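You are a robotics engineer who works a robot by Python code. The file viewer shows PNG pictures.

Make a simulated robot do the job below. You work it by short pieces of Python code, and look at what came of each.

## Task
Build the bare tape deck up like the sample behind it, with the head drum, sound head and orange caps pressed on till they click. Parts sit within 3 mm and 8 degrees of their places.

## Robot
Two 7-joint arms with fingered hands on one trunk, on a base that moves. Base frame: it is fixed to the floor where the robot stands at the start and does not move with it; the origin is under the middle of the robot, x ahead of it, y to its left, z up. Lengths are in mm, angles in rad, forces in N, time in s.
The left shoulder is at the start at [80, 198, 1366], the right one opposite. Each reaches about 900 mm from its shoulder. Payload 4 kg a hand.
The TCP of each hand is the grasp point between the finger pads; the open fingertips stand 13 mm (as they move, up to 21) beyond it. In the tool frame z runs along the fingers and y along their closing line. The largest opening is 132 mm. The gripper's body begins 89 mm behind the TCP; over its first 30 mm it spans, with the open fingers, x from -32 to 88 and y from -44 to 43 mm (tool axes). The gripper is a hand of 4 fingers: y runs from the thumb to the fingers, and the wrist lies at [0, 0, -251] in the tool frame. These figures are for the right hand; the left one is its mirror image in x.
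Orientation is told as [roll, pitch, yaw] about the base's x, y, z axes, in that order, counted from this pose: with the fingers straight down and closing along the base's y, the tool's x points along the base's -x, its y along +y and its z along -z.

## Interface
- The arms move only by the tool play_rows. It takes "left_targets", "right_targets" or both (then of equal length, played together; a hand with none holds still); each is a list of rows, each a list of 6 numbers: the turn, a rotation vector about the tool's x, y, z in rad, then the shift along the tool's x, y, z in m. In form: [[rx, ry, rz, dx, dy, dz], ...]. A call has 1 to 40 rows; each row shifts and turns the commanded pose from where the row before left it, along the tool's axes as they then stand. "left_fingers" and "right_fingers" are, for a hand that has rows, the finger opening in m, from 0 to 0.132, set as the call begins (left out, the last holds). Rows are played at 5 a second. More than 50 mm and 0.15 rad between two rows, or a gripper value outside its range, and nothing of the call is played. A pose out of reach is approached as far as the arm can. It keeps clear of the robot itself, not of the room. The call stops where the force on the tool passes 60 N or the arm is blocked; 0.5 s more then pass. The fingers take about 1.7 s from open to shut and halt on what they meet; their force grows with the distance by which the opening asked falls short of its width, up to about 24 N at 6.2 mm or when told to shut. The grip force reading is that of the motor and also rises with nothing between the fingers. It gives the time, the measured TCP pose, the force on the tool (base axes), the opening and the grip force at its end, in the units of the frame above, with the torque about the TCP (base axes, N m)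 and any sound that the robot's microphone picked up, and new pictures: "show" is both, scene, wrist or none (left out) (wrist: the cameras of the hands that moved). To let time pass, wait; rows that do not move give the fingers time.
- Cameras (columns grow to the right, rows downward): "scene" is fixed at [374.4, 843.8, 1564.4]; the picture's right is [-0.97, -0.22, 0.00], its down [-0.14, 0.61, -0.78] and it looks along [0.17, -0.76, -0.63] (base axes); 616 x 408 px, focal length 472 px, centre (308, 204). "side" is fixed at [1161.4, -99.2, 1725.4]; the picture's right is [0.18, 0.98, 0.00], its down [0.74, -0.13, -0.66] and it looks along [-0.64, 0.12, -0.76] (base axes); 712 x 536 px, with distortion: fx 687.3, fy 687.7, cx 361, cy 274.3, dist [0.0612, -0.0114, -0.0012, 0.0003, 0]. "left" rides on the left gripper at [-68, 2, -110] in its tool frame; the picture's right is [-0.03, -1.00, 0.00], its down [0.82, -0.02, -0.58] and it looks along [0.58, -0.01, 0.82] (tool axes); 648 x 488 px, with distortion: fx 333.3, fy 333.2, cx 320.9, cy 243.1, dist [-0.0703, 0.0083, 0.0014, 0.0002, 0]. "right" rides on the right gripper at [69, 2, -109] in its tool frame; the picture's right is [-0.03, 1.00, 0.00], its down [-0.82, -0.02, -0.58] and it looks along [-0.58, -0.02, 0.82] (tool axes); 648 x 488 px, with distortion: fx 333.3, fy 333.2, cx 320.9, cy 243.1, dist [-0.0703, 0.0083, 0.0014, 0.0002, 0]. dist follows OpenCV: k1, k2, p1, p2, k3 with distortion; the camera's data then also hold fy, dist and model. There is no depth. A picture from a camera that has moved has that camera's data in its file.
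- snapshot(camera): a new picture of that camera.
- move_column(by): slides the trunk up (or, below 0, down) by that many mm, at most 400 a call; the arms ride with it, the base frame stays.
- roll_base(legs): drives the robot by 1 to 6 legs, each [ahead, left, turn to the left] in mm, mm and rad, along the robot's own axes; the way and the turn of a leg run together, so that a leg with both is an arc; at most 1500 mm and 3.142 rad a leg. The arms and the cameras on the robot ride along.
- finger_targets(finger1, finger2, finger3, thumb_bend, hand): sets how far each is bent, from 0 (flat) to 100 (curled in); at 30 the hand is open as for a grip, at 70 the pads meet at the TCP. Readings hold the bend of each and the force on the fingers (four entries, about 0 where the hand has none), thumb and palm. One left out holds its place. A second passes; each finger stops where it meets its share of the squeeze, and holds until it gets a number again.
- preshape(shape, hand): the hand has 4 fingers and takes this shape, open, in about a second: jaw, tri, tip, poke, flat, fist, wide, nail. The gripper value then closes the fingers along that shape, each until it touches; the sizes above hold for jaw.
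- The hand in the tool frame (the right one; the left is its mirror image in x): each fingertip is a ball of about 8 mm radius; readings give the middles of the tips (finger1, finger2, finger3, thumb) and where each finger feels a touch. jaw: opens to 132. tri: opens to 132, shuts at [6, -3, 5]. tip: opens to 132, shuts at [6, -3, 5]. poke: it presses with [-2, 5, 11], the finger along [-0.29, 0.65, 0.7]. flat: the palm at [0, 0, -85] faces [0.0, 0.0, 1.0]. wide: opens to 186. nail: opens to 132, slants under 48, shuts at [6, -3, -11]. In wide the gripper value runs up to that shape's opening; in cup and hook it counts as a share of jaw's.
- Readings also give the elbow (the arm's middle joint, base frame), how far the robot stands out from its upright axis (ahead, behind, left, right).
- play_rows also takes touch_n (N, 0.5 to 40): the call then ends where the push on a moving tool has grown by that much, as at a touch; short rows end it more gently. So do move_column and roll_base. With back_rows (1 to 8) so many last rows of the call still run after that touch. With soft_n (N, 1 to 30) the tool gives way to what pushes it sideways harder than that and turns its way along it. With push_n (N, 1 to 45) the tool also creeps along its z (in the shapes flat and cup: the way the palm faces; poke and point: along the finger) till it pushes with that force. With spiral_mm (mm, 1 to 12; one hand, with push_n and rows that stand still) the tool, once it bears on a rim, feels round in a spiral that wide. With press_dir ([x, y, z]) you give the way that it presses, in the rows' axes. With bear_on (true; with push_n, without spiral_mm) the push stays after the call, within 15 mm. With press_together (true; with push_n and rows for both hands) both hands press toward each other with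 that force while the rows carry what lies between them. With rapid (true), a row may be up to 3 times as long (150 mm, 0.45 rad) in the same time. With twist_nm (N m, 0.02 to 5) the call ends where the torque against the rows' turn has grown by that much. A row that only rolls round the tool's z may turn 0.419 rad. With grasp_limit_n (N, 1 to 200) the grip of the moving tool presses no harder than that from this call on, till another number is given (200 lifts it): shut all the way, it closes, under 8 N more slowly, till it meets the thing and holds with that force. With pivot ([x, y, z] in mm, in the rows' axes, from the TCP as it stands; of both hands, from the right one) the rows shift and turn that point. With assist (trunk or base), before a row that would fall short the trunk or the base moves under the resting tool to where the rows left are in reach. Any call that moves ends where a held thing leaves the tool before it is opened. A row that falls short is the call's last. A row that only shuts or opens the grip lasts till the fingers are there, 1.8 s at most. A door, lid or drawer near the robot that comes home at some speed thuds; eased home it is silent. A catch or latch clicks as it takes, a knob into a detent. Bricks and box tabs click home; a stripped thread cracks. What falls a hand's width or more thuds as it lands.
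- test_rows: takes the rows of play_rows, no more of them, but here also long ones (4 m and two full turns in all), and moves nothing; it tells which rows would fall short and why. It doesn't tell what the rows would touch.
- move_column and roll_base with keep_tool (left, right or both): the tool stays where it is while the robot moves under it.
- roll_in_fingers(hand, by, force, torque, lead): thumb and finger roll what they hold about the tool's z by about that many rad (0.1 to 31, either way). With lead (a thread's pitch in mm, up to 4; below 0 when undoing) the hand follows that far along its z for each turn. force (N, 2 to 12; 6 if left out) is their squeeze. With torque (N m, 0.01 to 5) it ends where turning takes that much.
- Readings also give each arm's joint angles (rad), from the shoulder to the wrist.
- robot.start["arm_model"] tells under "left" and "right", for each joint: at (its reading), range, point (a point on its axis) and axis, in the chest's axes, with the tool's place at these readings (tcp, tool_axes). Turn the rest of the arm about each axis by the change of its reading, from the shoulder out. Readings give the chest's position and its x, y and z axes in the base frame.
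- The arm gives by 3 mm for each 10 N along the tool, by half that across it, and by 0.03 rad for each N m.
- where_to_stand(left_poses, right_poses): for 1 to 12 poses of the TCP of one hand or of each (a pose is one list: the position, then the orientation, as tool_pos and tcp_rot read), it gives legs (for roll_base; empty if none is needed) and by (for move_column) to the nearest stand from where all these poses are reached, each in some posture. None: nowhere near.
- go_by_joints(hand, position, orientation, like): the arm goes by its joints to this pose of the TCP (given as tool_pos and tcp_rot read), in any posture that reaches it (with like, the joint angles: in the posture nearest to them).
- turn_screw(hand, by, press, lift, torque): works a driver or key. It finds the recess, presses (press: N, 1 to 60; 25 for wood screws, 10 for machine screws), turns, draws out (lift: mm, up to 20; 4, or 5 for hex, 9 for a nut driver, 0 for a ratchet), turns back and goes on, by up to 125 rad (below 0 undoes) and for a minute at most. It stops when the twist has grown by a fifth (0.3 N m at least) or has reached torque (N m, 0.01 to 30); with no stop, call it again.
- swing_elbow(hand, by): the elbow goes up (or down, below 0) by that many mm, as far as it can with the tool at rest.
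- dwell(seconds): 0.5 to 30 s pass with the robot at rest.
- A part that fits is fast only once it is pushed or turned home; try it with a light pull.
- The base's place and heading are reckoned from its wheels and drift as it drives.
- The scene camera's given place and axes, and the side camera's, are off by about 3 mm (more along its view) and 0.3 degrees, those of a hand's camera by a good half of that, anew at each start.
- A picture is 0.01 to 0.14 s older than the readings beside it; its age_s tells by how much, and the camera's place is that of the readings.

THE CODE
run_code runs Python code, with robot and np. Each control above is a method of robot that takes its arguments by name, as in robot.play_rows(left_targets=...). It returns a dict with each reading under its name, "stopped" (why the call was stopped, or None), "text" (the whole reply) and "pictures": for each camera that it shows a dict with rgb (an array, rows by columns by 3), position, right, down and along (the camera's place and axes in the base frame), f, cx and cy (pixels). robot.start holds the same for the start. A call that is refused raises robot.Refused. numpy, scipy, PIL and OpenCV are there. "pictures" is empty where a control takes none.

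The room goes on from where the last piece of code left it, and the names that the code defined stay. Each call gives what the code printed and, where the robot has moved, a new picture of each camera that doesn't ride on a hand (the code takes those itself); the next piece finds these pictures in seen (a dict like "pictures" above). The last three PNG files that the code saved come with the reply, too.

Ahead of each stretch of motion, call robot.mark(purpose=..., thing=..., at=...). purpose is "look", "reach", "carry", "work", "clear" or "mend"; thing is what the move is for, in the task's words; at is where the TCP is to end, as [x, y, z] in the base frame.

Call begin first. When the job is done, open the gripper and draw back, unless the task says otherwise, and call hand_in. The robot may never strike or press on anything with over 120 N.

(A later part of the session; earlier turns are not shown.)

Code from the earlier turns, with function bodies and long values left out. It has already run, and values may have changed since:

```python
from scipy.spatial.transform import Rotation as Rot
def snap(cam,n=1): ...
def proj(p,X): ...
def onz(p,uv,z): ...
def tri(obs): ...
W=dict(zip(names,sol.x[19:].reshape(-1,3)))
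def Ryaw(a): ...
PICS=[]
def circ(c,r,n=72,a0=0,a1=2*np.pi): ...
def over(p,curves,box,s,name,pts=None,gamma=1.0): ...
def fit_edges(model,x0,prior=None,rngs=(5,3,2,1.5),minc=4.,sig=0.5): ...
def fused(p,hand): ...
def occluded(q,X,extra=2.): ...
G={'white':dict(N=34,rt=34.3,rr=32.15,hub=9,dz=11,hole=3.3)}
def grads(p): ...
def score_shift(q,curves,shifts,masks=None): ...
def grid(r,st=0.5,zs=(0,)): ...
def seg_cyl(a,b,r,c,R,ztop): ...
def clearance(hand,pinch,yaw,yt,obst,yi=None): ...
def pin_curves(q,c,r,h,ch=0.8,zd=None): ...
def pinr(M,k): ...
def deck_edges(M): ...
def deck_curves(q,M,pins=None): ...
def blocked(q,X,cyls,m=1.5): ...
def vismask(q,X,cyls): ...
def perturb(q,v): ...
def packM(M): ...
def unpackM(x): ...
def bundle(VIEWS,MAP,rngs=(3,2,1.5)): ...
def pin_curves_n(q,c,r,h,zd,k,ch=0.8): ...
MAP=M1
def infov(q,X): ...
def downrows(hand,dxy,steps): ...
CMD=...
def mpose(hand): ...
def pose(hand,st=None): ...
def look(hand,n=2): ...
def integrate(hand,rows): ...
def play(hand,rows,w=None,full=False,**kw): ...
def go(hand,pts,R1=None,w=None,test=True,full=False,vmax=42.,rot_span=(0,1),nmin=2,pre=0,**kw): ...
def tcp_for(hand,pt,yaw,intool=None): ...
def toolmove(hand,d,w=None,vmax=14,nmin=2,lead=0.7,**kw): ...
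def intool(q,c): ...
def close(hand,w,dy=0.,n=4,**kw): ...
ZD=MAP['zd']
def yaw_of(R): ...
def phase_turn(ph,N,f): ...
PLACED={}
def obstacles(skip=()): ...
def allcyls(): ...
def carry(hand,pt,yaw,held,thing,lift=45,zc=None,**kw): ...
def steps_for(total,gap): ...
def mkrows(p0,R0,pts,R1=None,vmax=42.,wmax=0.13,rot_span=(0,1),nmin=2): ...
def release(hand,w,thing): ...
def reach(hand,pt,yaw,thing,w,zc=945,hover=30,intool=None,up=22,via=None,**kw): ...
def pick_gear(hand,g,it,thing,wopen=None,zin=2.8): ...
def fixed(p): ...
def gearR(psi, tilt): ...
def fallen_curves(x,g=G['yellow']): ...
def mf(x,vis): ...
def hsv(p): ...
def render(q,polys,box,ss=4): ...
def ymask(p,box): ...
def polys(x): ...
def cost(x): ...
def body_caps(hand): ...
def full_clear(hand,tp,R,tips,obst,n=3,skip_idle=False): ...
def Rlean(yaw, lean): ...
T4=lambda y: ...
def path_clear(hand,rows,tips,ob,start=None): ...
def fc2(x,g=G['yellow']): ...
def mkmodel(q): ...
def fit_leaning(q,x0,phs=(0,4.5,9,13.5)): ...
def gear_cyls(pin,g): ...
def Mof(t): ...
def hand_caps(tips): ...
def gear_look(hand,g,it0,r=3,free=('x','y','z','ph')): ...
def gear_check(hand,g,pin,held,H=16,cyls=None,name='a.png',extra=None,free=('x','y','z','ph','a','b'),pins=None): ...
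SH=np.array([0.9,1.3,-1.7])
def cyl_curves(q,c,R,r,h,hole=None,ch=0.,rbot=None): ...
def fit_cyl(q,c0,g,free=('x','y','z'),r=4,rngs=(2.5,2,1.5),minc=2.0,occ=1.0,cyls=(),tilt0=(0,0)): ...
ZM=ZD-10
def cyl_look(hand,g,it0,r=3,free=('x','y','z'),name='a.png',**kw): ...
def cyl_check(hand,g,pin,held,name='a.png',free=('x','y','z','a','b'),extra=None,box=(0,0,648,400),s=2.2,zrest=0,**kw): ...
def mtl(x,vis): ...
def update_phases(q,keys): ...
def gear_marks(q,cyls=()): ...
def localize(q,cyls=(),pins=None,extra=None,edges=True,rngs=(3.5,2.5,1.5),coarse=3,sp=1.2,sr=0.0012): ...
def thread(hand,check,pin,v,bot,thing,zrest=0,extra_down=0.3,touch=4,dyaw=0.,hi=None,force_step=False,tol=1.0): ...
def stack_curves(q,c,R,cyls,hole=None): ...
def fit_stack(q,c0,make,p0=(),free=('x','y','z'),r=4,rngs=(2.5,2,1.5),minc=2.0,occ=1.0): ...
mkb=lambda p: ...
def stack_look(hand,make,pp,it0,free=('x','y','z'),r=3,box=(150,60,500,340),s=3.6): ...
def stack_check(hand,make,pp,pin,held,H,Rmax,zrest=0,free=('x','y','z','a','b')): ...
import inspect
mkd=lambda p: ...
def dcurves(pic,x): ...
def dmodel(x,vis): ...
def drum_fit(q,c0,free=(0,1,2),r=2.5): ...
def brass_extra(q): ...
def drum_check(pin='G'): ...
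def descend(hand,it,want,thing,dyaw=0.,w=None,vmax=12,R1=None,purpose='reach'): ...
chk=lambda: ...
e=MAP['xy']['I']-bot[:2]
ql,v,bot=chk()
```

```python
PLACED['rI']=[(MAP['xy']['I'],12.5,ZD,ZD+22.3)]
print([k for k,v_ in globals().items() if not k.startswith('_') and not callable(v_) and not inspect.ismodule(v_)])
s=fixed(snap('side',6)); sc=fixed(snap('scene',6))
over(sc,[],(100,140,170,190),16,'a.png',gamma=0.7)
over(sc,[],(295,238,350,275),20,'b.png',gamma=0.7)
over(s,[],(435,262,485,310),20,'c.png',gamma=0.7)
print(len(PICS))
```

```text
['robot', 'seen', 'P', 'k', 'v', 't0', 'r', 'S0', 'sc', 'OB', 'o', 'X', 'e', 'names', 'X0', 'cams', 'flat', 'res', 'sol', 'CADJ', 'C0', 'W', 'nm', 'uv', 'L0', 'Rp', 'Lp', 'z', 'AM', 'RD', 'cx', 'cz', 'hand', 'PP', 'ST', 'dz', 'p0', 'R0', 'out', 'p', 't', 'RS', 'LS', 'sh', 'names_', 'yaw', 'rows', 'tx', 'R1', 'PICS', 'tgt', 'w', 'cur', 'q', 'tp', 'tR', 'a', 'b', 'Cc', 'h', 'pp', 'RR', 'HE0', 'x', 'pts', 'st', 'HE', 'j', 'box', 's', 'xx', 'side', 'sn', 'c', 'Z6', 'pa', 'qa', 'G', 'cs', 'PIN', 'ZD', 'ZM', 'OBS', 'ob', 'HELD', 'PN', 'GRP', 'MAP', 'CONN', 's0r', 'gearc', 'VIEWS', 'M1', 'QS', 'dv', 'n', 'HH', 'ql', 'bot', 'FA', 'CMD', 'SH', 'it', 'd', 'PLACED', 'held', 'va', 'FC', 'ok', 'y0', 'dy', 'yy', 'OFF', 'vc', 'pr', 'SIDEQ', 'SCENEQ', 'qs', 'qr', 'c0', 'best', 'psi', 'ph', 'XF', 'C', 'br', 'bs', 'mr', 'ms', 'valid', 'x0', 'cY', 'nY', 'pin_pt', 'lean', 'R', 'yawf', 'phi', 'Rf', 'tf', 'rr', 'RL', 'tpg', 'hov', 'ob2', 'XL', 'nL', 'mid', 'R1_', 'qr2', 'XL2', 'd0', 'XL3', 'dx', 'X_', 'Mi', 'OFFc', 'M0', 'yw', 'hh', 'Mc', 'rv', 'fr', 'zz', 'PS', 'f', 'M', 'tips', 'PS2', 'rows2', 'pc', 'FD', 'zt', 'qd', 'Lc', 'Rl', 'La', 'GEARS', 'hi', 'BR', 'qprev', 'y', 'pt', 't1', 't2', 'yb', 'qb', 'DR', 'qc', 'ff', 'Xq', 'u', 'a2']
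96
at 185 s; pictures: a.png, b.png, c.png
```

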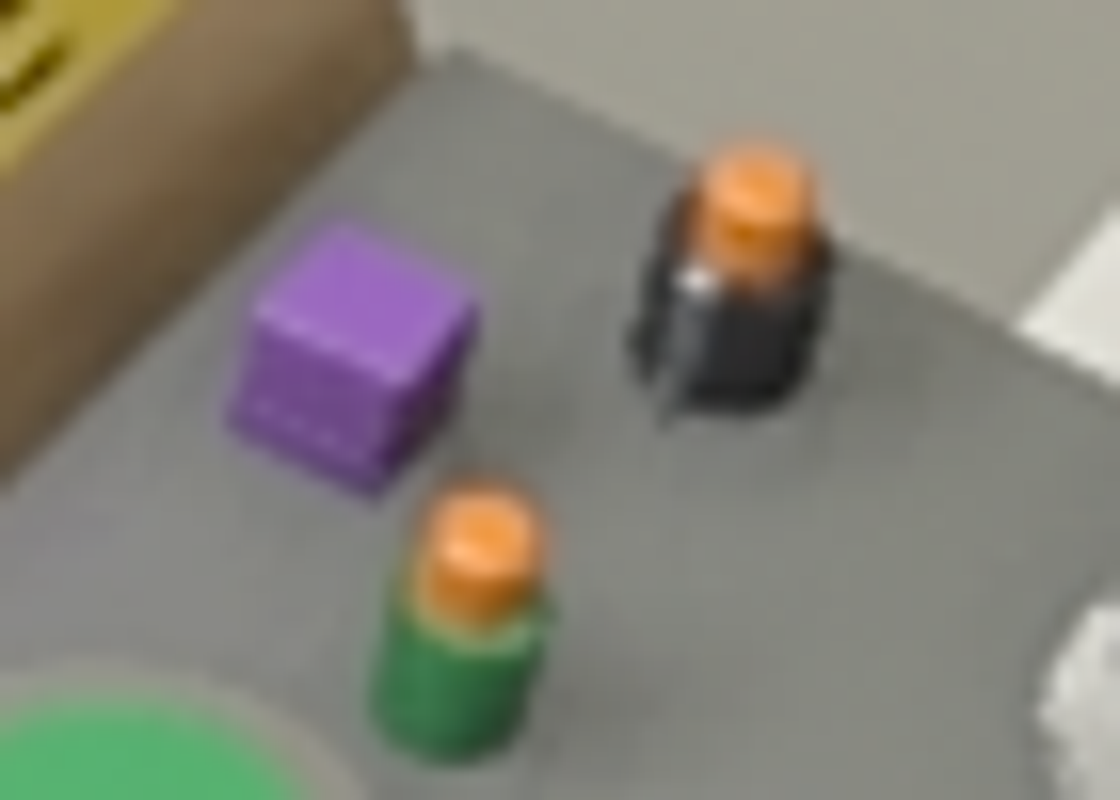

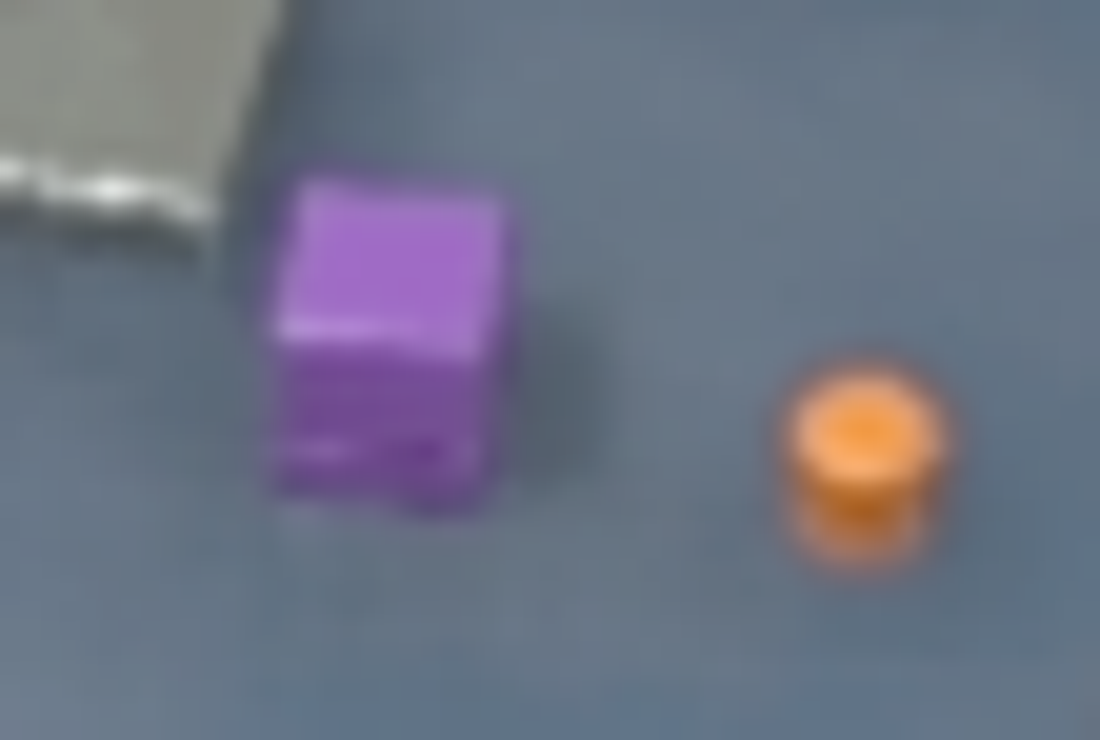

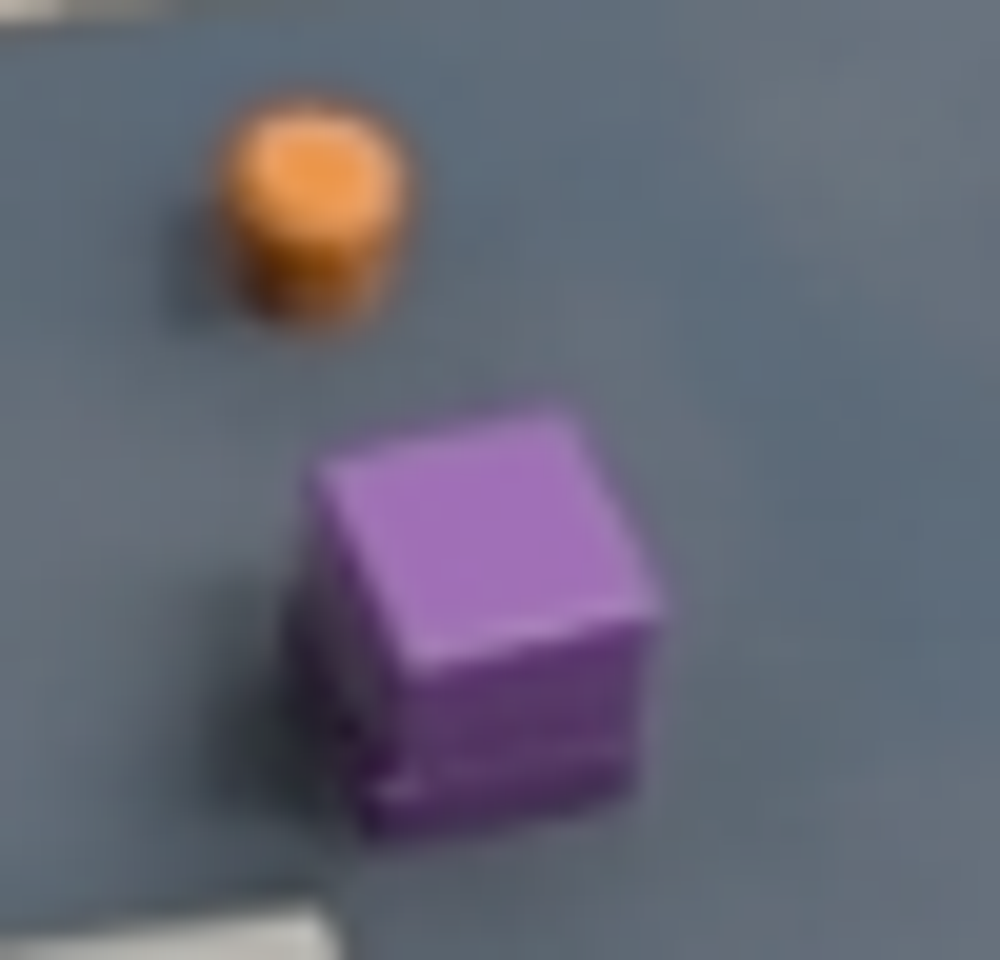

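```python
cc=W['cube']+SH
L=[]
for p in PICS:
    try:
        q=p if 'position' in p else None
        d=(cc-q['position']); 
        if d@q['along']<30: continue
        uv=proj(q,cc[None])[0]
        if 25<uv[0]<620 and 20<uv[1]<430 and not occluded(fused(q,q['name']),cc[None],2)[0] and np.degrees(np.arccos(d@q['along']/np.linalg.norm(d)))<52: L.append((p['i'],q['name'],round(np.linalg.norm(d)),uv.round(),np.round(d)))
    except Exception as ex: pass
for l in L: print(l)
# purple pixel counts
for p in PICS:
    im=p['rgb'].astype(float); m=(im[...,2]>im[...,1]*1.35+5)&(im[...,0]>im[...,1]*1.15+4)
    if m.sum()>40:
        ys,xs=np.nonzero(m); print('pic',p['i'],p['name'],m.sum(),np.median(xs),np.median(ys))
```

```text
(49, 'left', 181, array([546., 189.]), array([ -83.,  -89., -135.]))
(50, 'left', 161, array([584., 225.]), array([ -84.,  -88., -106.]))
(51, 'left', 160, array([582., 226.]), array([ -83.,  -87., -105.]))
(52, 'left', 161, array([583., 228.]), array([ -85.,  -88., -105.]))
(66, 'left', 275, array([407., 365.]), array([-204.,  105., -151.]))
(67, 'left', 274, array([409., 367.]), array([-205.,  103., -149.]))
(68, 'left', 274, array([408., 369.]), array([-205.,  106., -148.]))
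pic 16 right 3119 622.0 105.0
pic 17 right 3157 622.0 104.0
pic 18 right 84 594.0 326.0
pic 19 right 309 603.0 356.0
pic 20 right 614 599.0 353.0
pic 21 right 614 599.0 353.0
pic 39 left 917 638.0 354.0
pic 40 left 818 639.0 357.0
pic 41 left 806 639.0 356.0
pic 42 left 833 639.0 355.0
pic 43 left 751 639.0 356.0
pic 44 left 644 57.0 323.0
pic 45 left 636 56.0 323.0
pic 46 left 1591 47.0 315.0
pic 47 left 1520 48.0 316.0
pic 48 left 2077 26.0 346.0
pic 49 left 3815 534.0 178.0
pic 50 left 5064 572.0 206.0
pic 51 left 5409 565.0 208.0
pic 52 left 5497 568.0 209.0
pic 53 left 1078 219.0 256.0
pic 54 left 1077 219.0 256.0
pic 55 left 770 224.0 256.0
pic 56 left 96 238.0 332.5
pic 57 left 1261 433.0 380.0
pic 58 left 369 434.0 411.0
pic 59 left 99 431.0 409.0
pic 66 left 571 395.0 352.0
pic 67 left 498 396.0 355.0
pic 68 left 533 396.0 356.0
pic 69 left 397 400.0 388.0
pic 70 left 406 400.0 392.0
at 185 s; pictures: none, as the robot has not moved
```

```python
over(PICS[49],[],(470,120,610,240),8,'a.png',gamma=0.7)
over(PICS[53],[],(170,210,270,300),11,'b.png',gamma=0.7)
over(PICS[57],[],(385,335,485,425),11,'c.png',gamma=0.7)
print(PICS[49]['position'],PICS[53]['position'],PICS[57]['position'])
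```

```text
[ 595.8  261.8 1029.5] [ 635.7   90.3 1052.7] [ 747.9  268.8 1028.7]
at 185 s; pictures: a.png, b.png, c.png
```

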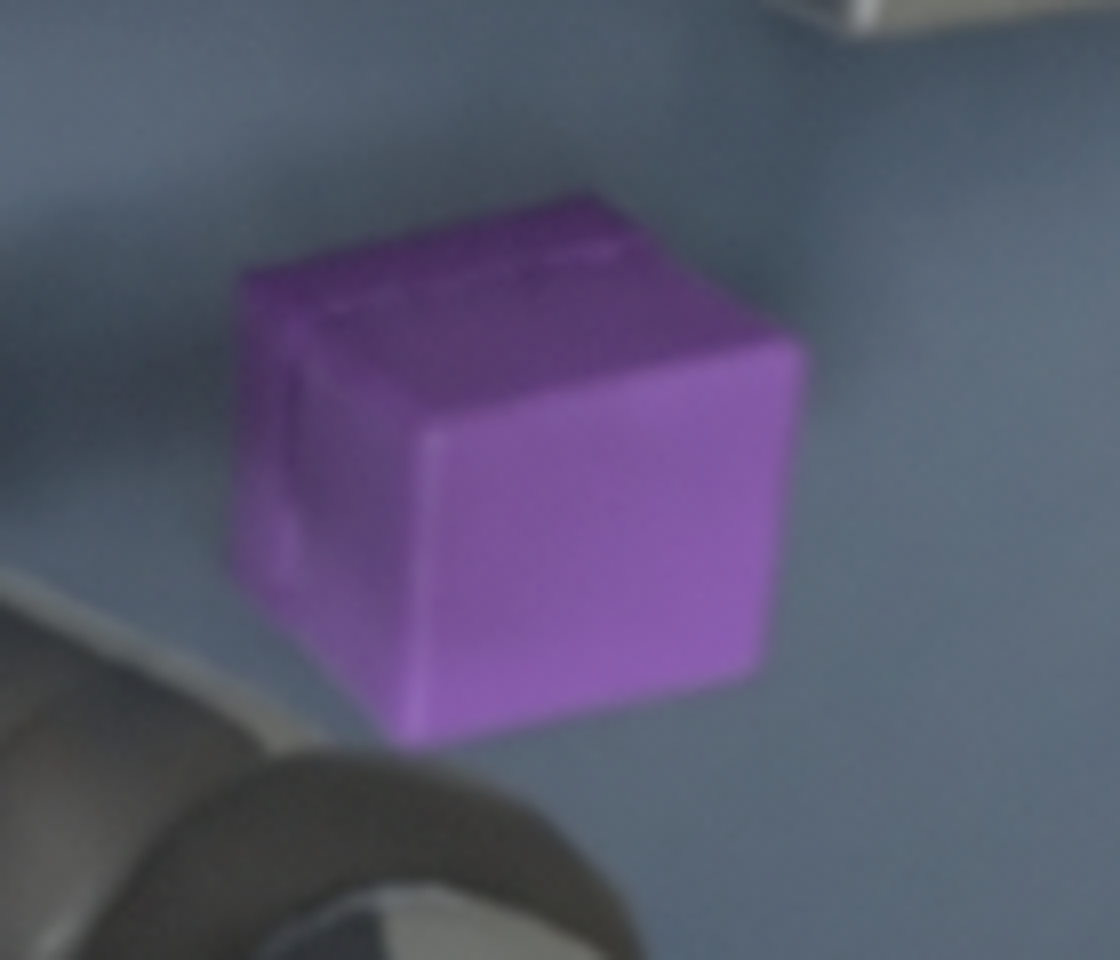

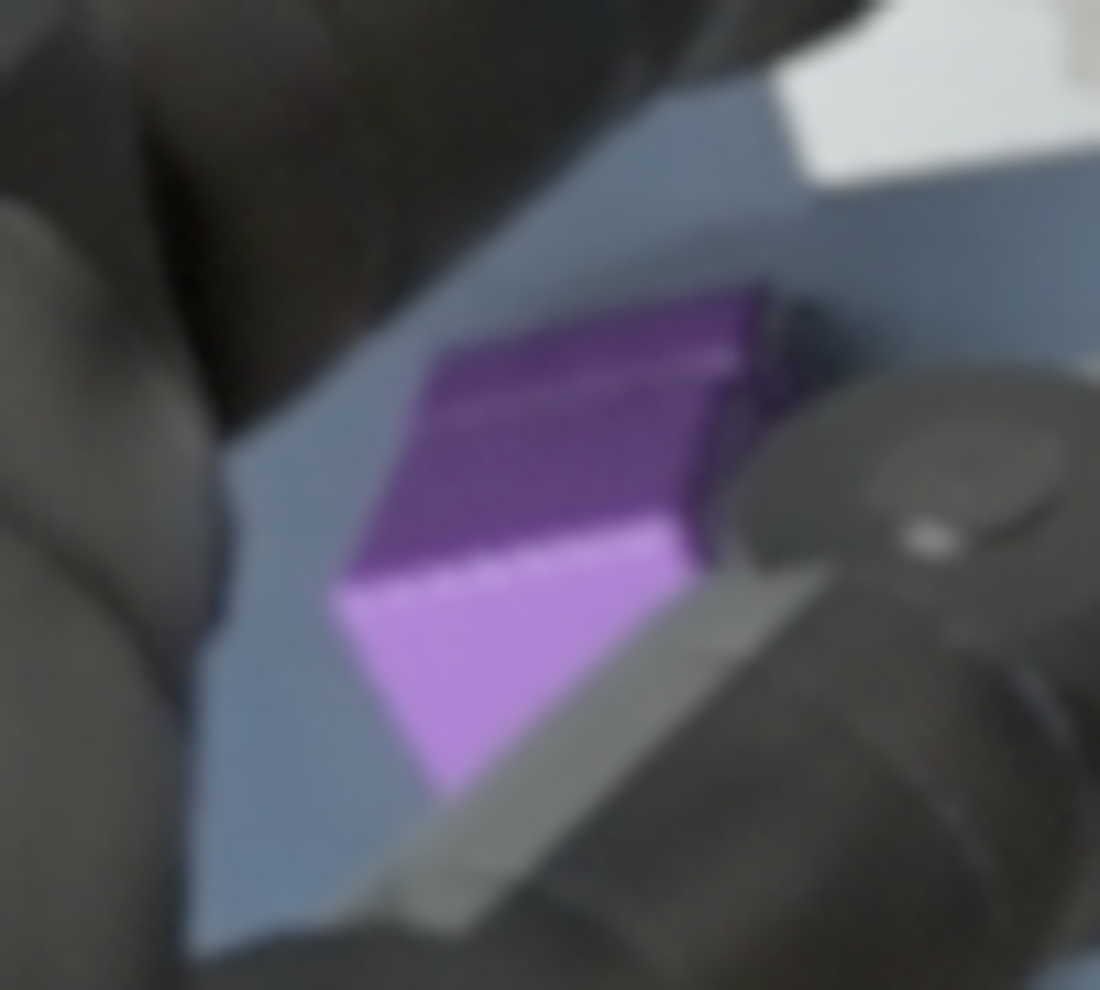

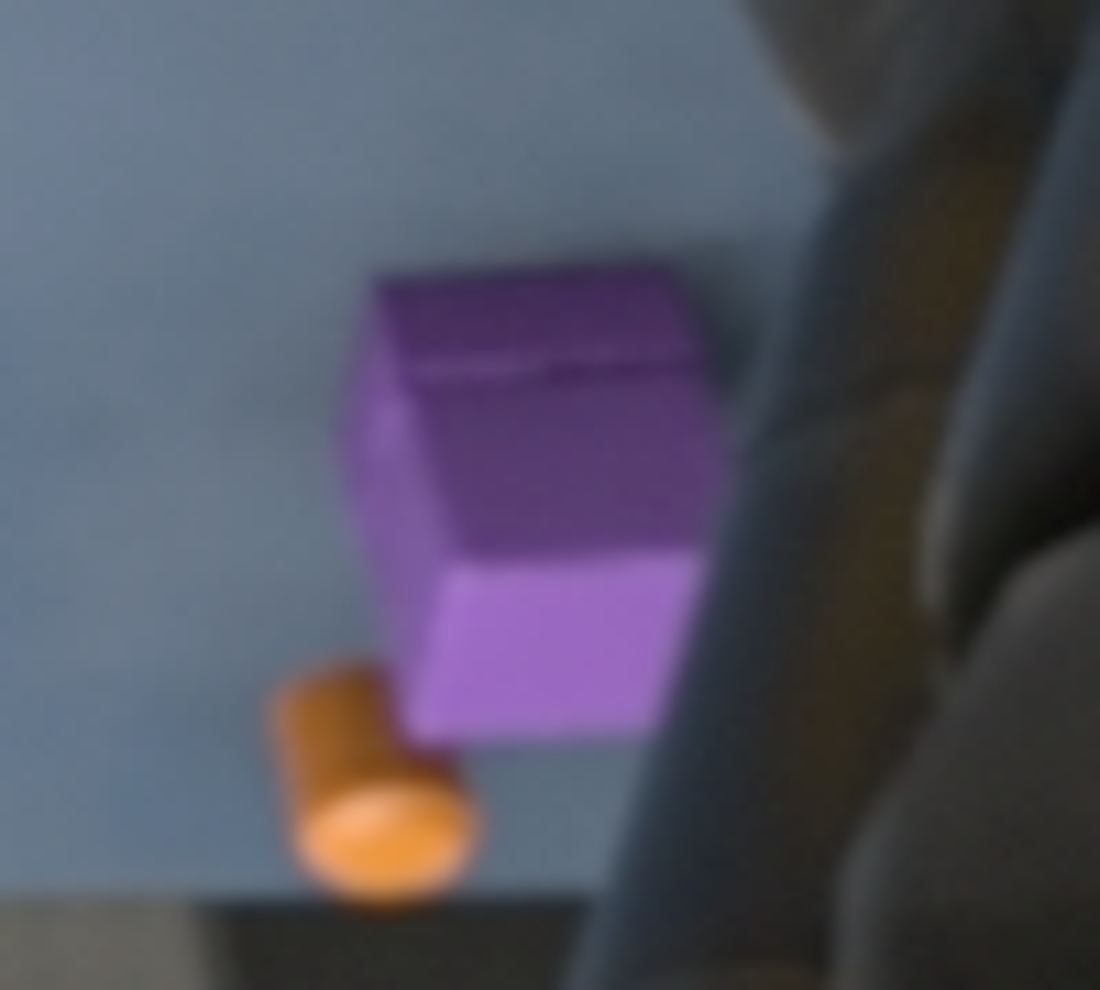

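```python
def box_edges(q,c,R,a,b,h,n=14,inner=True,sel=None):
    """c top centre; returns list of curves (fixed choice sel)"""
    V=np.array([[a/2,b/2],[-a/2,b/2],[-a/2,-b/2],[a/2,-b/2]]); N=np.array([[0,1],[-1,0],[0,-1],[1,0]])
    cam=(q['position']-c)@R
    vis=[(cam[:2]-V[i])@N[i]>0.5 for i in range(4)] if sel is None else sel
    t=np.linspace(0.12,0.88,n)[:,None]; out=[]
    for i in range(4):
        A,B=V[i],V[(i+1)%4]
        if inner or not vis[i]: out.append(np.c_[A+(B-A)*t,np.zeros(n)])
        if vis[i]: out.append(np.c_[A+(B-A)*t,np.full(n,-h)])
        if vis[i]!=vis[i-1]: out.append(np.c_[np.tile(A,(n,1)),-h*t])
    return [X@R.T+c for X in out],vis
Rz=lambda a:Rot.from_rotvec([0,0,a]).as_matrix()
views=[fused(PICS[i],'left') for i in (49,51,53,57)]+[s,sc]
x0=np.r_[cc,0.08,22,22,24,np.zeros(2*4)]
sels=[box_edges(p,cc,Rz(0.08),22,22,24)[1] for p in views]
# coarse shifts per hand view
for j,p in enumerate(views[:4]):
    C,_=box_edges(p,cc,Rz(0.08),22,22,24); sh=grid(4); x0[7+2*j:9+2*j]=sh[score_shift(p,C,sh,[~occluded(p,X,0) for X in C]).argmax()][:2]
print(x0)
def bm(x,vis):
    out=[]
    for j,p in enumerate(views):
        c=x[:3]+(np.r_[x[7+2*j:9+2*j],0] if j<4 else 0)
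        for X in box_edges(p,c,Rz(x[3]),*x[4:7],sel=sels[j])[0]:
            out.append((p,proj(p,X),(~occluded(p,X,1) if j<4 else np.ones(len(X),bool)) if vis else None))
    return out
x,pts,st=fit_edges(bm,x0,prior=lambda x:np.r_[x[7:]/1.5,(x[2]-x[6]-ZM)/0.7],rngs=(4,3,2,1.5),minc=2)
print(x,st,np.degrees(x[3]))
for nm_,j,bx,sc_ in (('a.png',0,(470,120,610,240),8),('b.png',4,(435,262,485,310),20),('c.png',2,(170,210,270,300),11)):
    p=views[j]; c=x[:3]+(np.r_[x[7+2*j:9+2*j],0] if j<4 else 0)
    over(p,box_edges(p,c,Rz(x[3]),*x[4:7],sel=sels[j])[0],bx,sc_,nm_,gamma=0.7)
```

```text
[512.85 172.89 894.78   0.08  22.    22.    24.    -0.5    0.5   -0.5    1.5   -1.    -2.     1.5    0.5 ]
[513.52 173.73 894.97   0.09  21.62  21.03  23.1   -1.05   0.12  -0.82   0.53  -1.3   -1.97   1.86   0.45] (504, 0.17069054632332076) 5.353561130482905
at 185 s; pictures: a.png, b.png, c.png
```

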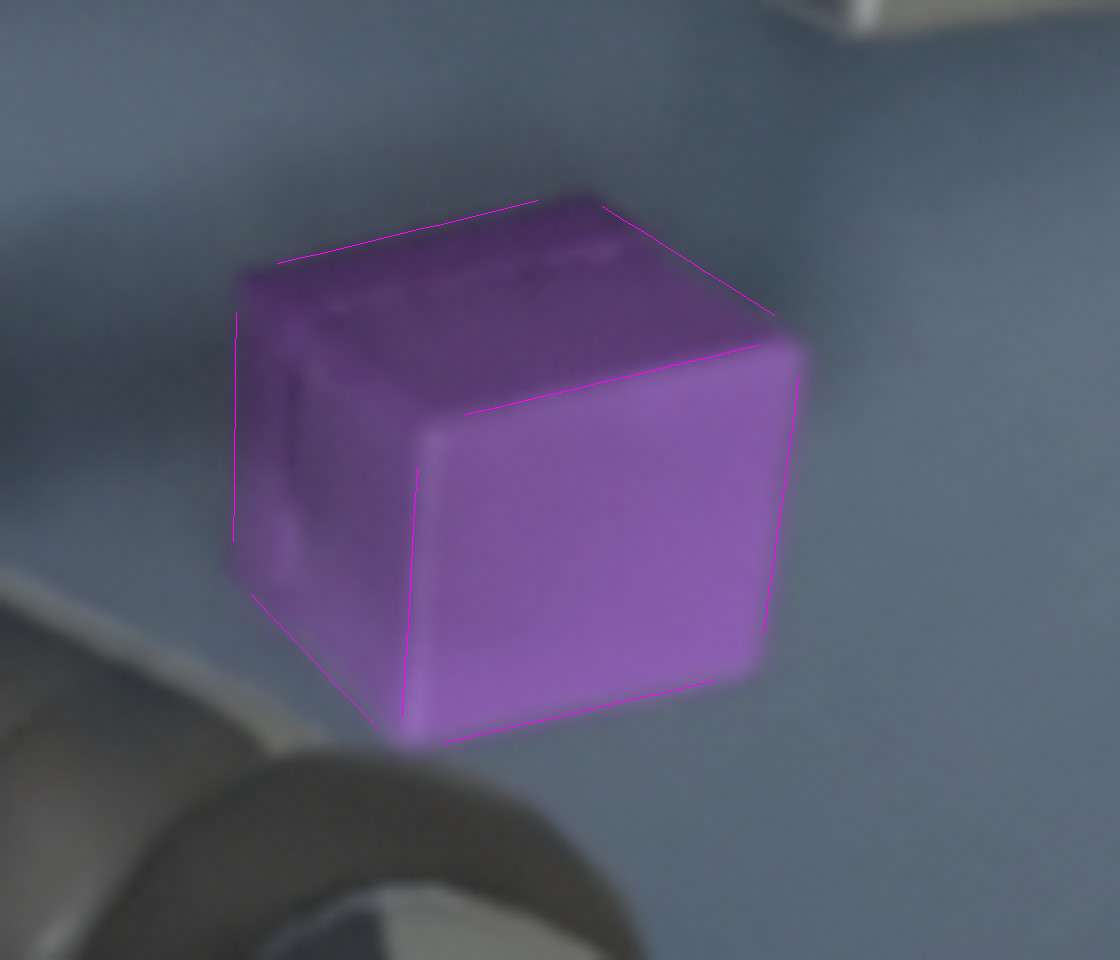

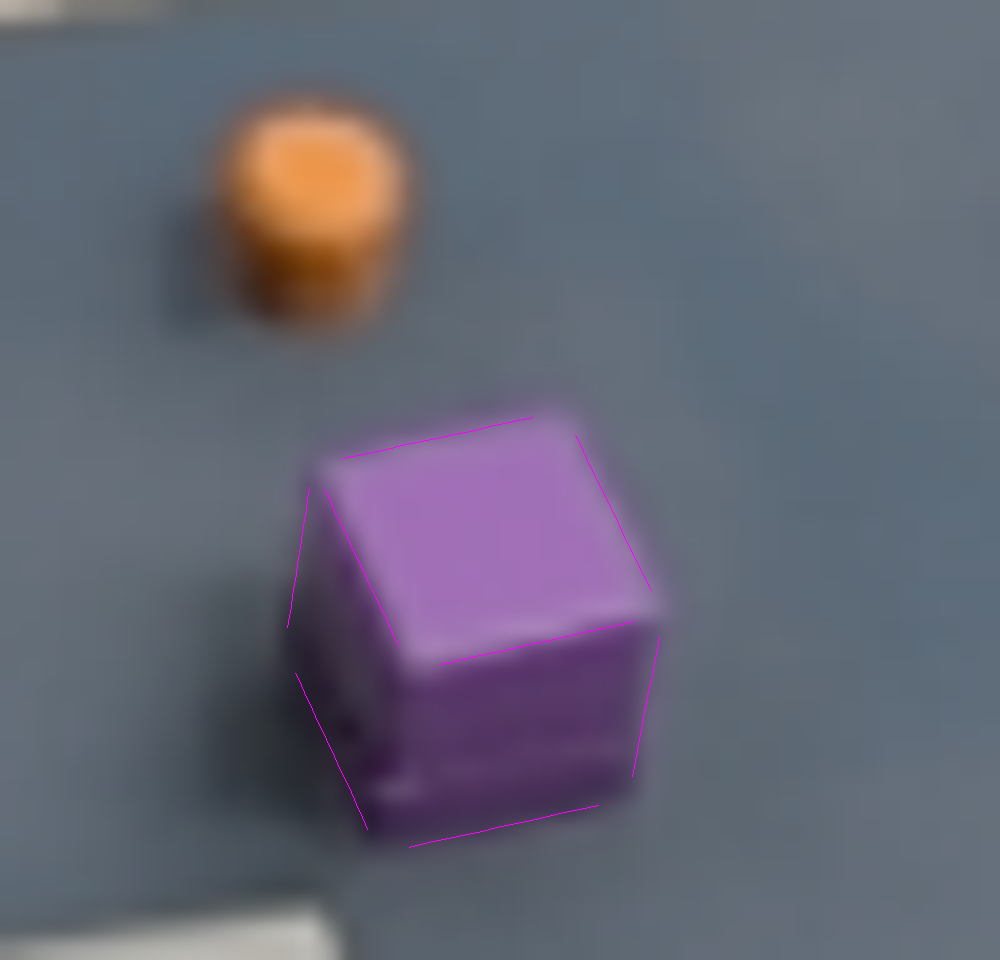

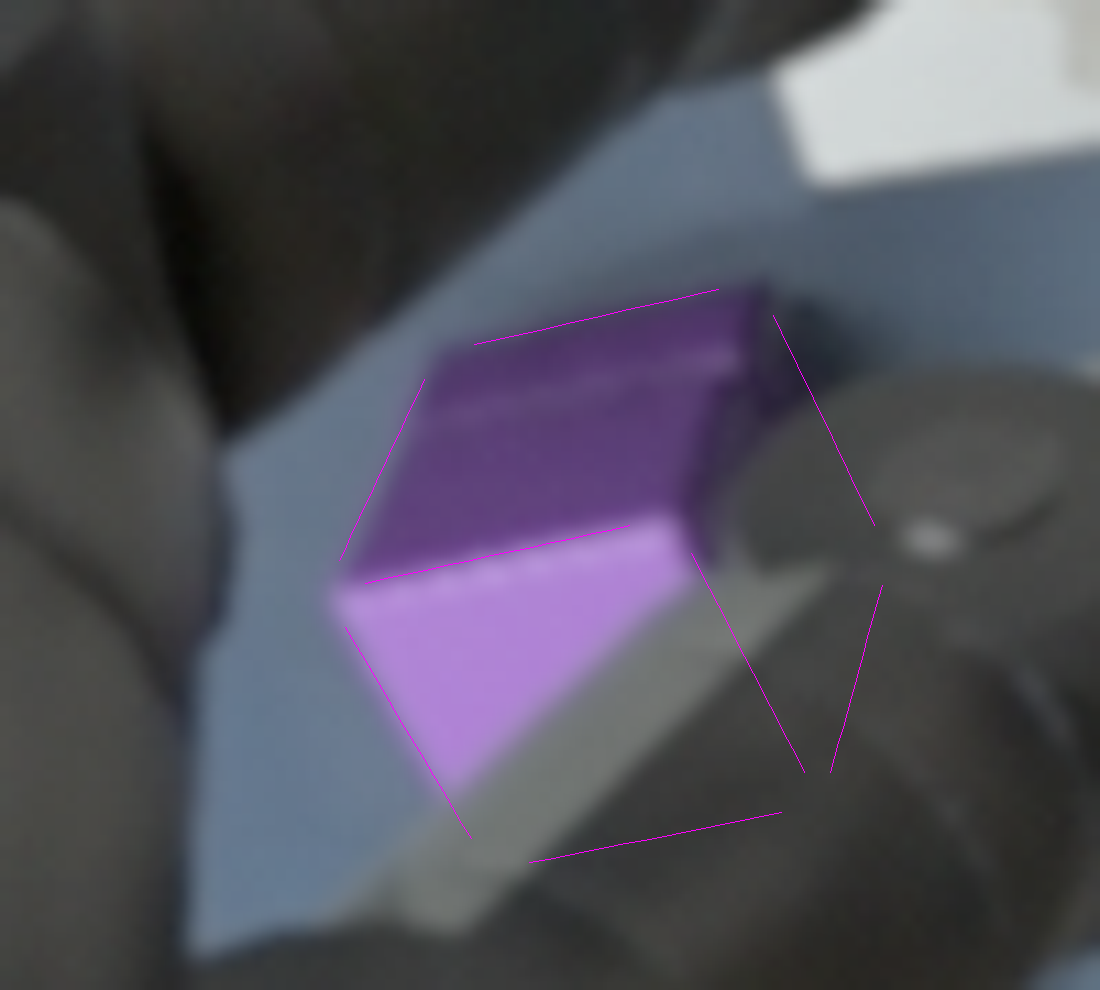

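```python
CB=(21.5,21.5,23.3); cubeC=np.array([512.9,173.4,894.3]); cubeY=np.radians(5.35)
ob=obstacles(skip=('J',))
for yw in [0,-90,-180]:
    y=np.radians(yw); pt=np.r_[MAP['xy']['J'],ZD+17]
    print(yw,clearance('left',pt,y,16,ob,yi=6),clearance('left',pt,y,22,ob))
for ypick in (-84.65,-174.65):
    p0,R0=pose('left'); Ra=Ryaw(np.radians(ypick)); Rb=Ryaw(np.radians(-179.99))
    t1=tcp_for('left',cubeC,np.radians(ypick)); t2=tcp_for('left',np.r_[MAP['xy']['J'],ZD+22],-np.pi)
    rows=[[0,0,0,0,0,-0.04],[*Rot.from_matrix(R0.T@Ra).as_rotvec(),*(R0.T@(t1-p0-[0,0,40])/1000)],[0,0,0,0,0,-0.04],[*Rot.from_matrix(Ra.T@Rb).as_rotvec(),*(Ra.T@(t2-t1-[0,0,40])/1000)]]
    print(ypick,robot.test_rows(left_targets=[[float(x) for x in r] for r in rows])['text'][:600])
ob2={'cap5':(W['cap5'][:2]+SH[:2],7.5,883),'cap6':(W['cap6'][:2]+SH[:2],7.5,883),**obstacles()}
for ypick in (-84.65,-174.65): print(clearance('left',cubeC-[0,0,7],np.radians(ypick),26,ob2))
```

```text
0 [(np.float64(-4.0), 'cap'), (np.float64(0.5), 'rH0')] [(np.float64(-7.3), 'rH0'), (np.float64(-6.7), 'cap')]
-90 [(np.float64(-0.4), 'H'), (np.float64(-0.0), 'rH0')] [(np.float64(-8.2), 'rH0'), (np.float64(-7.4), 'H')]
-180 [(np.float64(14.7), 'rI0'), (np.float64(18.9), 'rH0')] [(np.float64(13.6), 'rI0'), (np.float64(18.6), 'rH0')]
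-84.65 left hand would fall short: row 4 (row 4: the arm is stretched; short by 6.0 mm and 0.017 rad; the last pose is in reach with the trunk moved by -50.0 mm; with assist the robot looks for a place from which the rows are in reach)
left fingertips at the last pose, as now bent (base frame): [[719.0, -84.0, 901.0], [755.0, -70.0, 902.0], [755.0, -60.0, 902.0], [719.0, -51.0, 901.0]]
-174.65 left hand would fall short: row 4 (row 4: the arm is stretched; short by 6.0 mm and 0.0 rad; the last pose is in reach with the trunk moved by -50.0 mm; with assist the robot looks for a place from which the rows are in reach)
left fingertips at the last pose, as now bent (base frame): [[718.0, -84.0, 901.0], [754.0, -70.0, 902.0], [754.0, -60.0, 902.0], [718.0, -51.0, 901.0]]
[(np.float64(6.7), 'cap5'), (np.float64(26.4), 'cap6')]
[(np.float64(15.1), 'gE0'), (np.float64(32.4), 'gE1')]
at 185 s; pictures: scene, side
```

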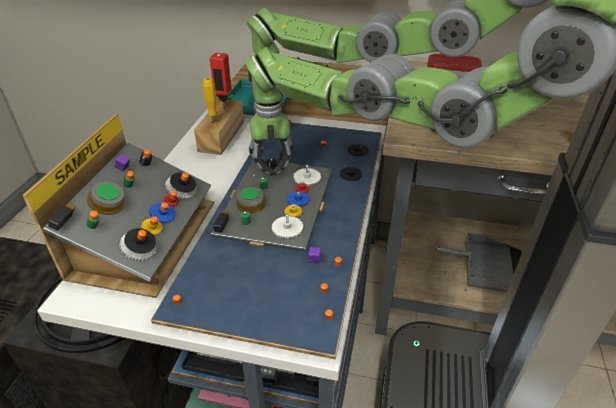

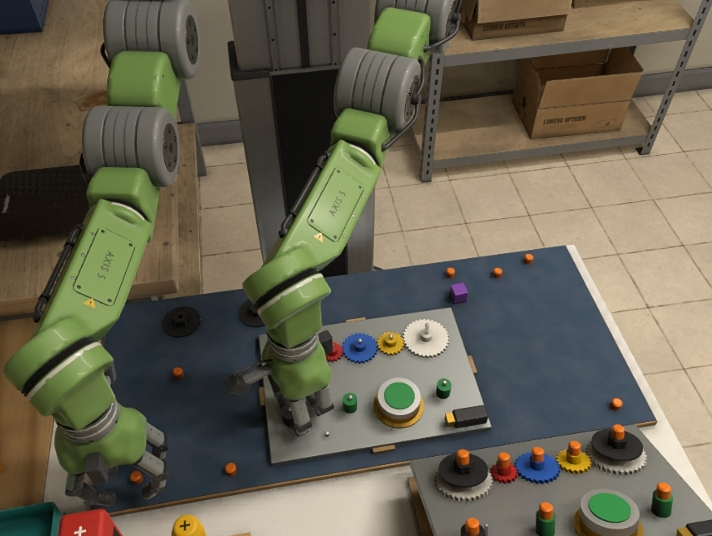

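```python
for n_,a_,b_ in [('corner',(153,280),(650,421)),('capE',(142,233),(618,429)),('capF',(93,214),(663,487)),('capA',(185,176),(463,454)),('cornerA',(211,184),(410,461))]:
    print(n_,tri([(sc,a_),(s,b_)]))
PL0=dict(PLACED)
capz={'B':28.5,'C':28.5,'D':28.5,'F':34.5,'H':34.5,'I':34.5}
for k,zt in capz.items():
    ob=obstacles(skip=(k,'g'+k,'r'+k))
    for k2,z2 in capz.items():
        if k2!=k: ob['c'+k2]=(MAP['xy'][k2],7,ZD+z2)
    ob['cube']=(MAP['xy']['J'],14,ZD+23.5)
    pt=np.r_[MAP['xy'][k],ZD+zt-3.5]
    for hand,ys in (('right',(-30,0,30,60,75,90)),('left',(0,-30,-45,-60,-90,-120,-150))):
        print(k,hand,[(y_,)+tuple((float(a),b) for a,b in clearance(hand,pt,np.radians(y_),19,ob)[:1]) for y_ in ys])
```

```text
corner (array([784.68, 341.76, 922.12]), [array([-5.3,  1.8]), array([-6.9, -4.3])])
capE (array([819.22, 275.71, 974.89]), [array([-0.4,  0.1]), array([-0.6, -0.4])])
capF (array([ 907.45,  278.4 , 1007.21]), [array([ 0., -0.]), array([0.1, 0. ])])
capA (array([818.9 ,  84.75, 972.29]), [array([ 0.2, -0.1]), array([0.3, 0.3])])
cornerA (array([790.05,  29.63, 915.4 ]), [array([-0.2,  0.1]), array([-0.2, -0.2])])
B right [(-30, (2.3, 'A')), (0, (1.3, 'cC')), (30, (3.4, 'cC')), (60, (-8.5, 'cC')), (75, (-6.0, 'cC')), (90, (4.4, 'cC'))]
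B left [(0, (1.3, 'cC')), (-30, (3.6, 'cC')), (-45, (-6.1, 'cC')), (-60, (-8.5, 'cC')), (-90, (4.4, 'cC')), (-120, (-8.5, 'cC')), (-150, (3.4, 'cC'))]
C right [(-30, (3.6, 'cB')), (0, (1.3, 'cB')), (30, (3.9, 'cD')), (60, (-8.5, 'cD')), (75, (-4.2, 'cD')), (90, (6.0, 'cD'))]
C left [(0, (1.3, 'cB')), (-30, (4.0, 'cD')), (-45, (-5.3, 'cD')), (-60, (-8.5, 'cD')), (-90, (6.0, 'cD')), (-120, (-8.5, 'cD')), (-150, (3.9, 'cD'))]
D right [(-30, (4.0, 'cC')), (0, (4.0, 'cC')), (30, (3.5, 'E')), (60, (-0.6, 'E')), (75, (3.5, 'gE1')), (90, (10.8, 'gE1'))]
D left [(0, (4.0, 'cC')), (-30, (3.6, 'E')), (-45, (-5.4, 'E')), (-60, (-0.7, 'E')), (-90, (10.8, 'gE1')), (-120, (-0.6, 'E')), (-150, (3.5, 'E'))]
F right [(-30, (-2.9, 'drum0')), (0, (1.5, 'conn2')), (30, (1.5, 'conn0')), (60, (1.8, 'conn2')), (75, (5.0, 'conn4')), (90, (11.4, 'conn5'))]
F left [(0, (7.7, 'drum0')), (-30, (14.3, 'drum0')), (-45, (16.5, 'conn1')), (-60, (13.7, 'conn0')), (-90, (11.4, 'conn5')), (-120, (1.8, 'conn2')), (-150, (1.5, 'conn0'))]
H right [(-30, (-0.9, 'cube')), (0, (0.6, 'cube')), (30, (-2.9, 'drum0')), (60, (-5.8, 'drum0')), (75, (-3.8, 'drum0')), (90, (-4.6, 'drum0'))]
H left [(0, (8.0, 'drum0')), (-30, (5.4, 'drum0')), (-45, (-1.9, 'drum0')), (-60, (-5.8, 'drum0')), (-90, (-4.6, 'drum0')), (-120, (-5.8, 'drum0')), (-150, (-2.9, 'drum0'))]
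I right [(-30, (-0.2, 'cap')), (0, (-4.9, 'cap')), (30, (-1.0, 'cube')), (60, (2.9, 'cube')), (75, (-0.9, 'cube')), (90, (-0.8, 'cube'))]
I left [(0, (-4.9, 'cap')), (-30, (-0.2, 'cap')), (-45, (3.5, 'cap')), (-60, (7.3, 'cap')), (-90, (-0.8, 'cube')), (-120, (2.9, 'cube')), (-150, (-1.0, 'cube'))]
at 185 s; pictures: none, as the robot has not moved
```

```python
def cap_curves(q,c,R,r,h,rt,ch):
    cam=(q['position']-c)@R; D=np.hypot(cam[0],cam[1]); a=np.arctan2(cam[1],cam[0]); b=np.arccos(min(r/D,1)); out=[]
    out.append(circ([0,0,0],rt,36))
    out.append(circ([0,0,-ch],r,60))
    for s_ in (1,-1): out.append(r*np.array([np.cos(a+s_*b),np.sin(a+s_*b),0])+np.outer(np.linspace(-ch-2.5,-h+0.7,6),[0,0,1]))
    out.append(circ([0,0,-h],r,24,a-b+0.1,a+b-0.1))
    return [X@R.T+c for X in out]
qc=fused(look('right',6),'right')
s=fixed(snap('side',6))
for nm_,uv in (('cap3',(316,152)),('cap2',(200,87))):
    pass
c3=onz(qc,np.array([[316,152.]]),882.5)[0]; c2=onz(qc,np.array([[202,93.]]),882.5)[0]; print(c3,c2)
def cm(x,vis):
    out=[]
    for c in (x[:3],np.r_[x[3:5],x[2]]):
        for X in cap_curves(qc,c,np.eye(3),*x[5:9]): out.append((qc,proj(qc,X),~occluded(qc,X,1) if vis else None))
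    return out
x,pts,st=fit_edges(cm,np.r_[c3,c2[:2],7.2,12,5.2,2],prior=lambda x:np.array([(x[2]-x[6]-ZM)/0.02]),rngs=(3,2,1.5),minc=1.5)
print(x,st,intool(qc,x[:3]),qc['tp'],pose('right')[0])
over(qc,cap_curves(qc,x[:3],np.eye(3),*x[5:9])+cap_curves(qc,np.r_[x[3:5],x[2]],np.eye(3),*x[5:9]),(170,55,350,180),8,'a.png',gamma=0.8,pts=np.vstack([a[1] for a in pts]))
```

```text
[ 730.35 -318.01  882.5 ] [ 704.38 -362.29  882.5 ]
[ 730.86 -316.63  885.95  704.55 -360.66    7.04   15.42    5.53    3.96] (248, 0.1301105059558082) [18.11  0.97 27.52] [ 748.95 -317.76  913.48] [ 749.02 -315.28  913.01]
at 185 s; pictures: a.png
```

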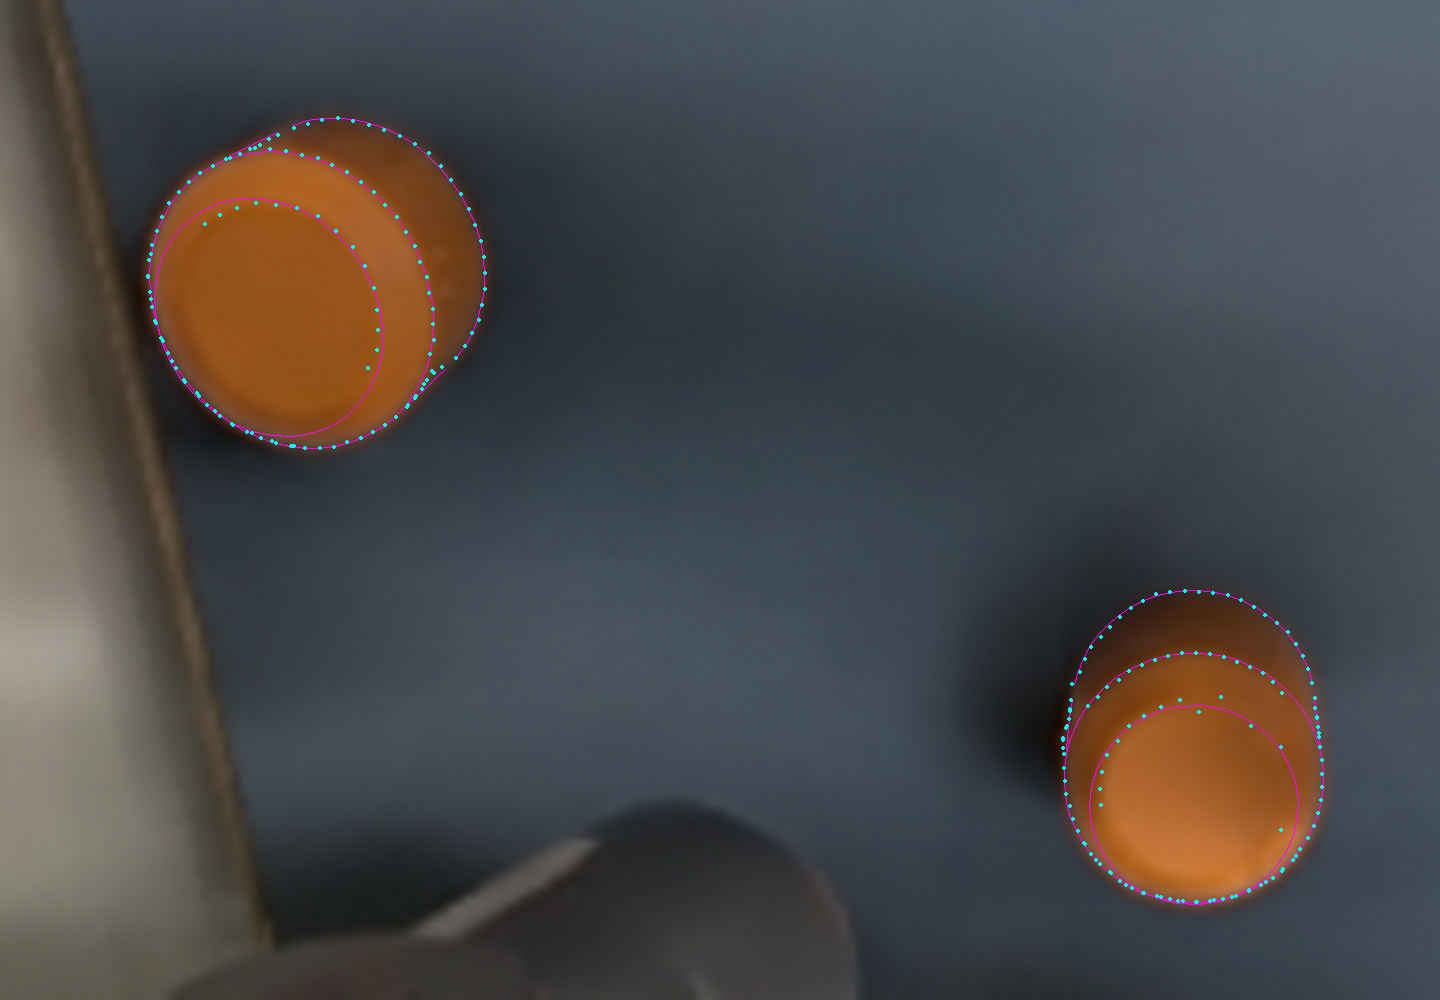

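```python
G['cap']=dict(r=7.03,h=11.5,hole=None)
SEAT={'B':16.3,'C':16.3,'D':16.3,'F':22.5,'H':22.5,'I':22.5,'A':30.5,'E':30.5}
def capobs(k,done):
    ob=obstacles(skip=(k,'g'+k,'r'+k))
    for k2 in done:
        if k2=='J': ob['cube']=(MAP['xy']['J'],14,ZD+23.5)
        else: ob['c'+k2]=(MAP['xy'][k2],7,ZD+SEAT[k2]+11.5); ob['ct'+k2]=(MAP['xy'][k2],5,ZD+SEAT[k2]+13.5)
    return ob
done=[]
for k,hand,ys in (('I','right',range(40,121,10)),('H','right',range(-40,31,10)),('J',0,0),('F','left',range(-90,1,15)),('C','left',range(-40,1,10)),('B','right',range(-30,31,10)),('D','left',list(range(-40,1,10))+[-80,-90,-100])):
    if hand:
        ob=capobs(k,done); pt=np.r_[MAP['xy'][k],ZD+SEAT[k]+9.2]
        print(k,hand,[(y_,)+tuple((float(a),b) for a,b in [min(clearance(hand,pt,np.radians(y_),18,ob)[0],clearance(hand,pt,np.radians(y_),12.3,ob,yi=5.5)[0])]) for y_ in ys])
    done.append(k)
p0,R0=pose('right')
for yy_ in (60,75,90):
    R1=Ryaw(np.radians(yy_)); t2=tcp_for('right',np.r_[MAP['xy']['I'],ZD+34],np.radians(yy_))
    print(robot.test_rows(right_targets=[[0,0,0,0,0,-0.03],[float(x) for x in (*Rot.from_matrix(R0.T@R1).as_rotvec(),*(R0.T@(t2-p0-[0,0,30])/1000))]])['text'][:200])
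R1=Ryaw(cubeY); t2=tcp_for('right',cubeC,cubeY)
print(robot.test_rows(right_targets=[[0,0,0,0,0,-0.03],[float(x) for x in (*Rot.from_matrix(R0.T@R1).as_rotvec(),*(R0.T@(t2-p0-[0,0,30])/1000))]])['text'][:400])
```

```text
I right [(40, (0.1, 'cap')), (50, (2.1, 'cap')), (60, (4.1, 'cap')), (70, (5.9, 'cap')), (80, (7.8, 'cap')), (90, (9.4, 'cap')), (100, (7.8, 'cap')), (110, (6.0, 'cap')), (120, (4.1, 'cap'))]
H right [(-40, (13.3, 'drum0')), (-30, (10.9, 'drum0')), (-20, (9.4, 'drum0')), (-10, (8.8, 'drum0')), (0, (9.1, 'drum0')), (10, (8.1, 'drum0')), (20, (2.9, 'drum0')), (30, (-1.7, 'drum0'))]
F left [(-90, (12.5, 'conn5')), (-75, (13.1, 'conn0')), (-60, (14.7, 'conn0')), (-45, (17.4, 'conn1')), (-30, (15.0, 'drum0')), (-15, (11.0, 'drum0')), (0, (8.8, 'drum0'))]
C left [(-40, (5.0, 'gD1')), (-30, (10.5, 'gD1')), (-20, (10.9, 'gB1')), (-10, (9.6, 'B')), (0, (8.9, 'B'))]
B right [(-30, (3.0, 'A')), (-20, (5.9, 'cC')), (-10, (3.5, 'ctC')), (0, (2.7, 'ctC')), (10, (3.6, 'ctC')), (20, (6.0, 'cC')), (30, (4.4, 'cC'))]
D left [(-40, (-2.7, 'E')), (-30, (4.4, 'E')), (-20, (8.4, 'cC')), (-10, (5.6, 'ctC')), (0, (4.6, 'ctC')), (-80, (4.3, 'gE1')), (-90, (5.2, 'gE1')), (-100, (4.3, 'gE1'))]
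right hand would fall short: row 2 (row 2: the arm would meet the other arm; short by 88.0 mm and 0.401 rad; no clear posture reaches the last pose from here; it does with the base 71.0 mm ahead and 7
right hand would fall short: row 2 (row 2: the arm would meet the other arm; short by 89.0 mm and 0.506 rad; no clear posture reaches the last pose from here; it does with the base 71.0 mm ahead and 7
right hand would fall short: row 2 (row 2: the arm would meet the other arm; short by 89.0 mm and 0.611 rad; no clear posture reaches the last pose from here; it does with the base 71.0 mm ahead and 7
right hand would fall short: row 2 (row 2: the arm would meet the other arm; short by 398.0 mm and 0.07 rad; the last pose is in reach with the trunk moved by 50.0 mm; with assist the robot looks for a place from which the rows are in reach)
right fingertips at the last pose, as now bent (base frame): [[511.0, 195.0, 895.0], [547.0, 199.0, 895.0], [551.0, 153.0, 894.0], [514.0, 151.0, 894.0]]
at 185 s; pictures: scene, side
```

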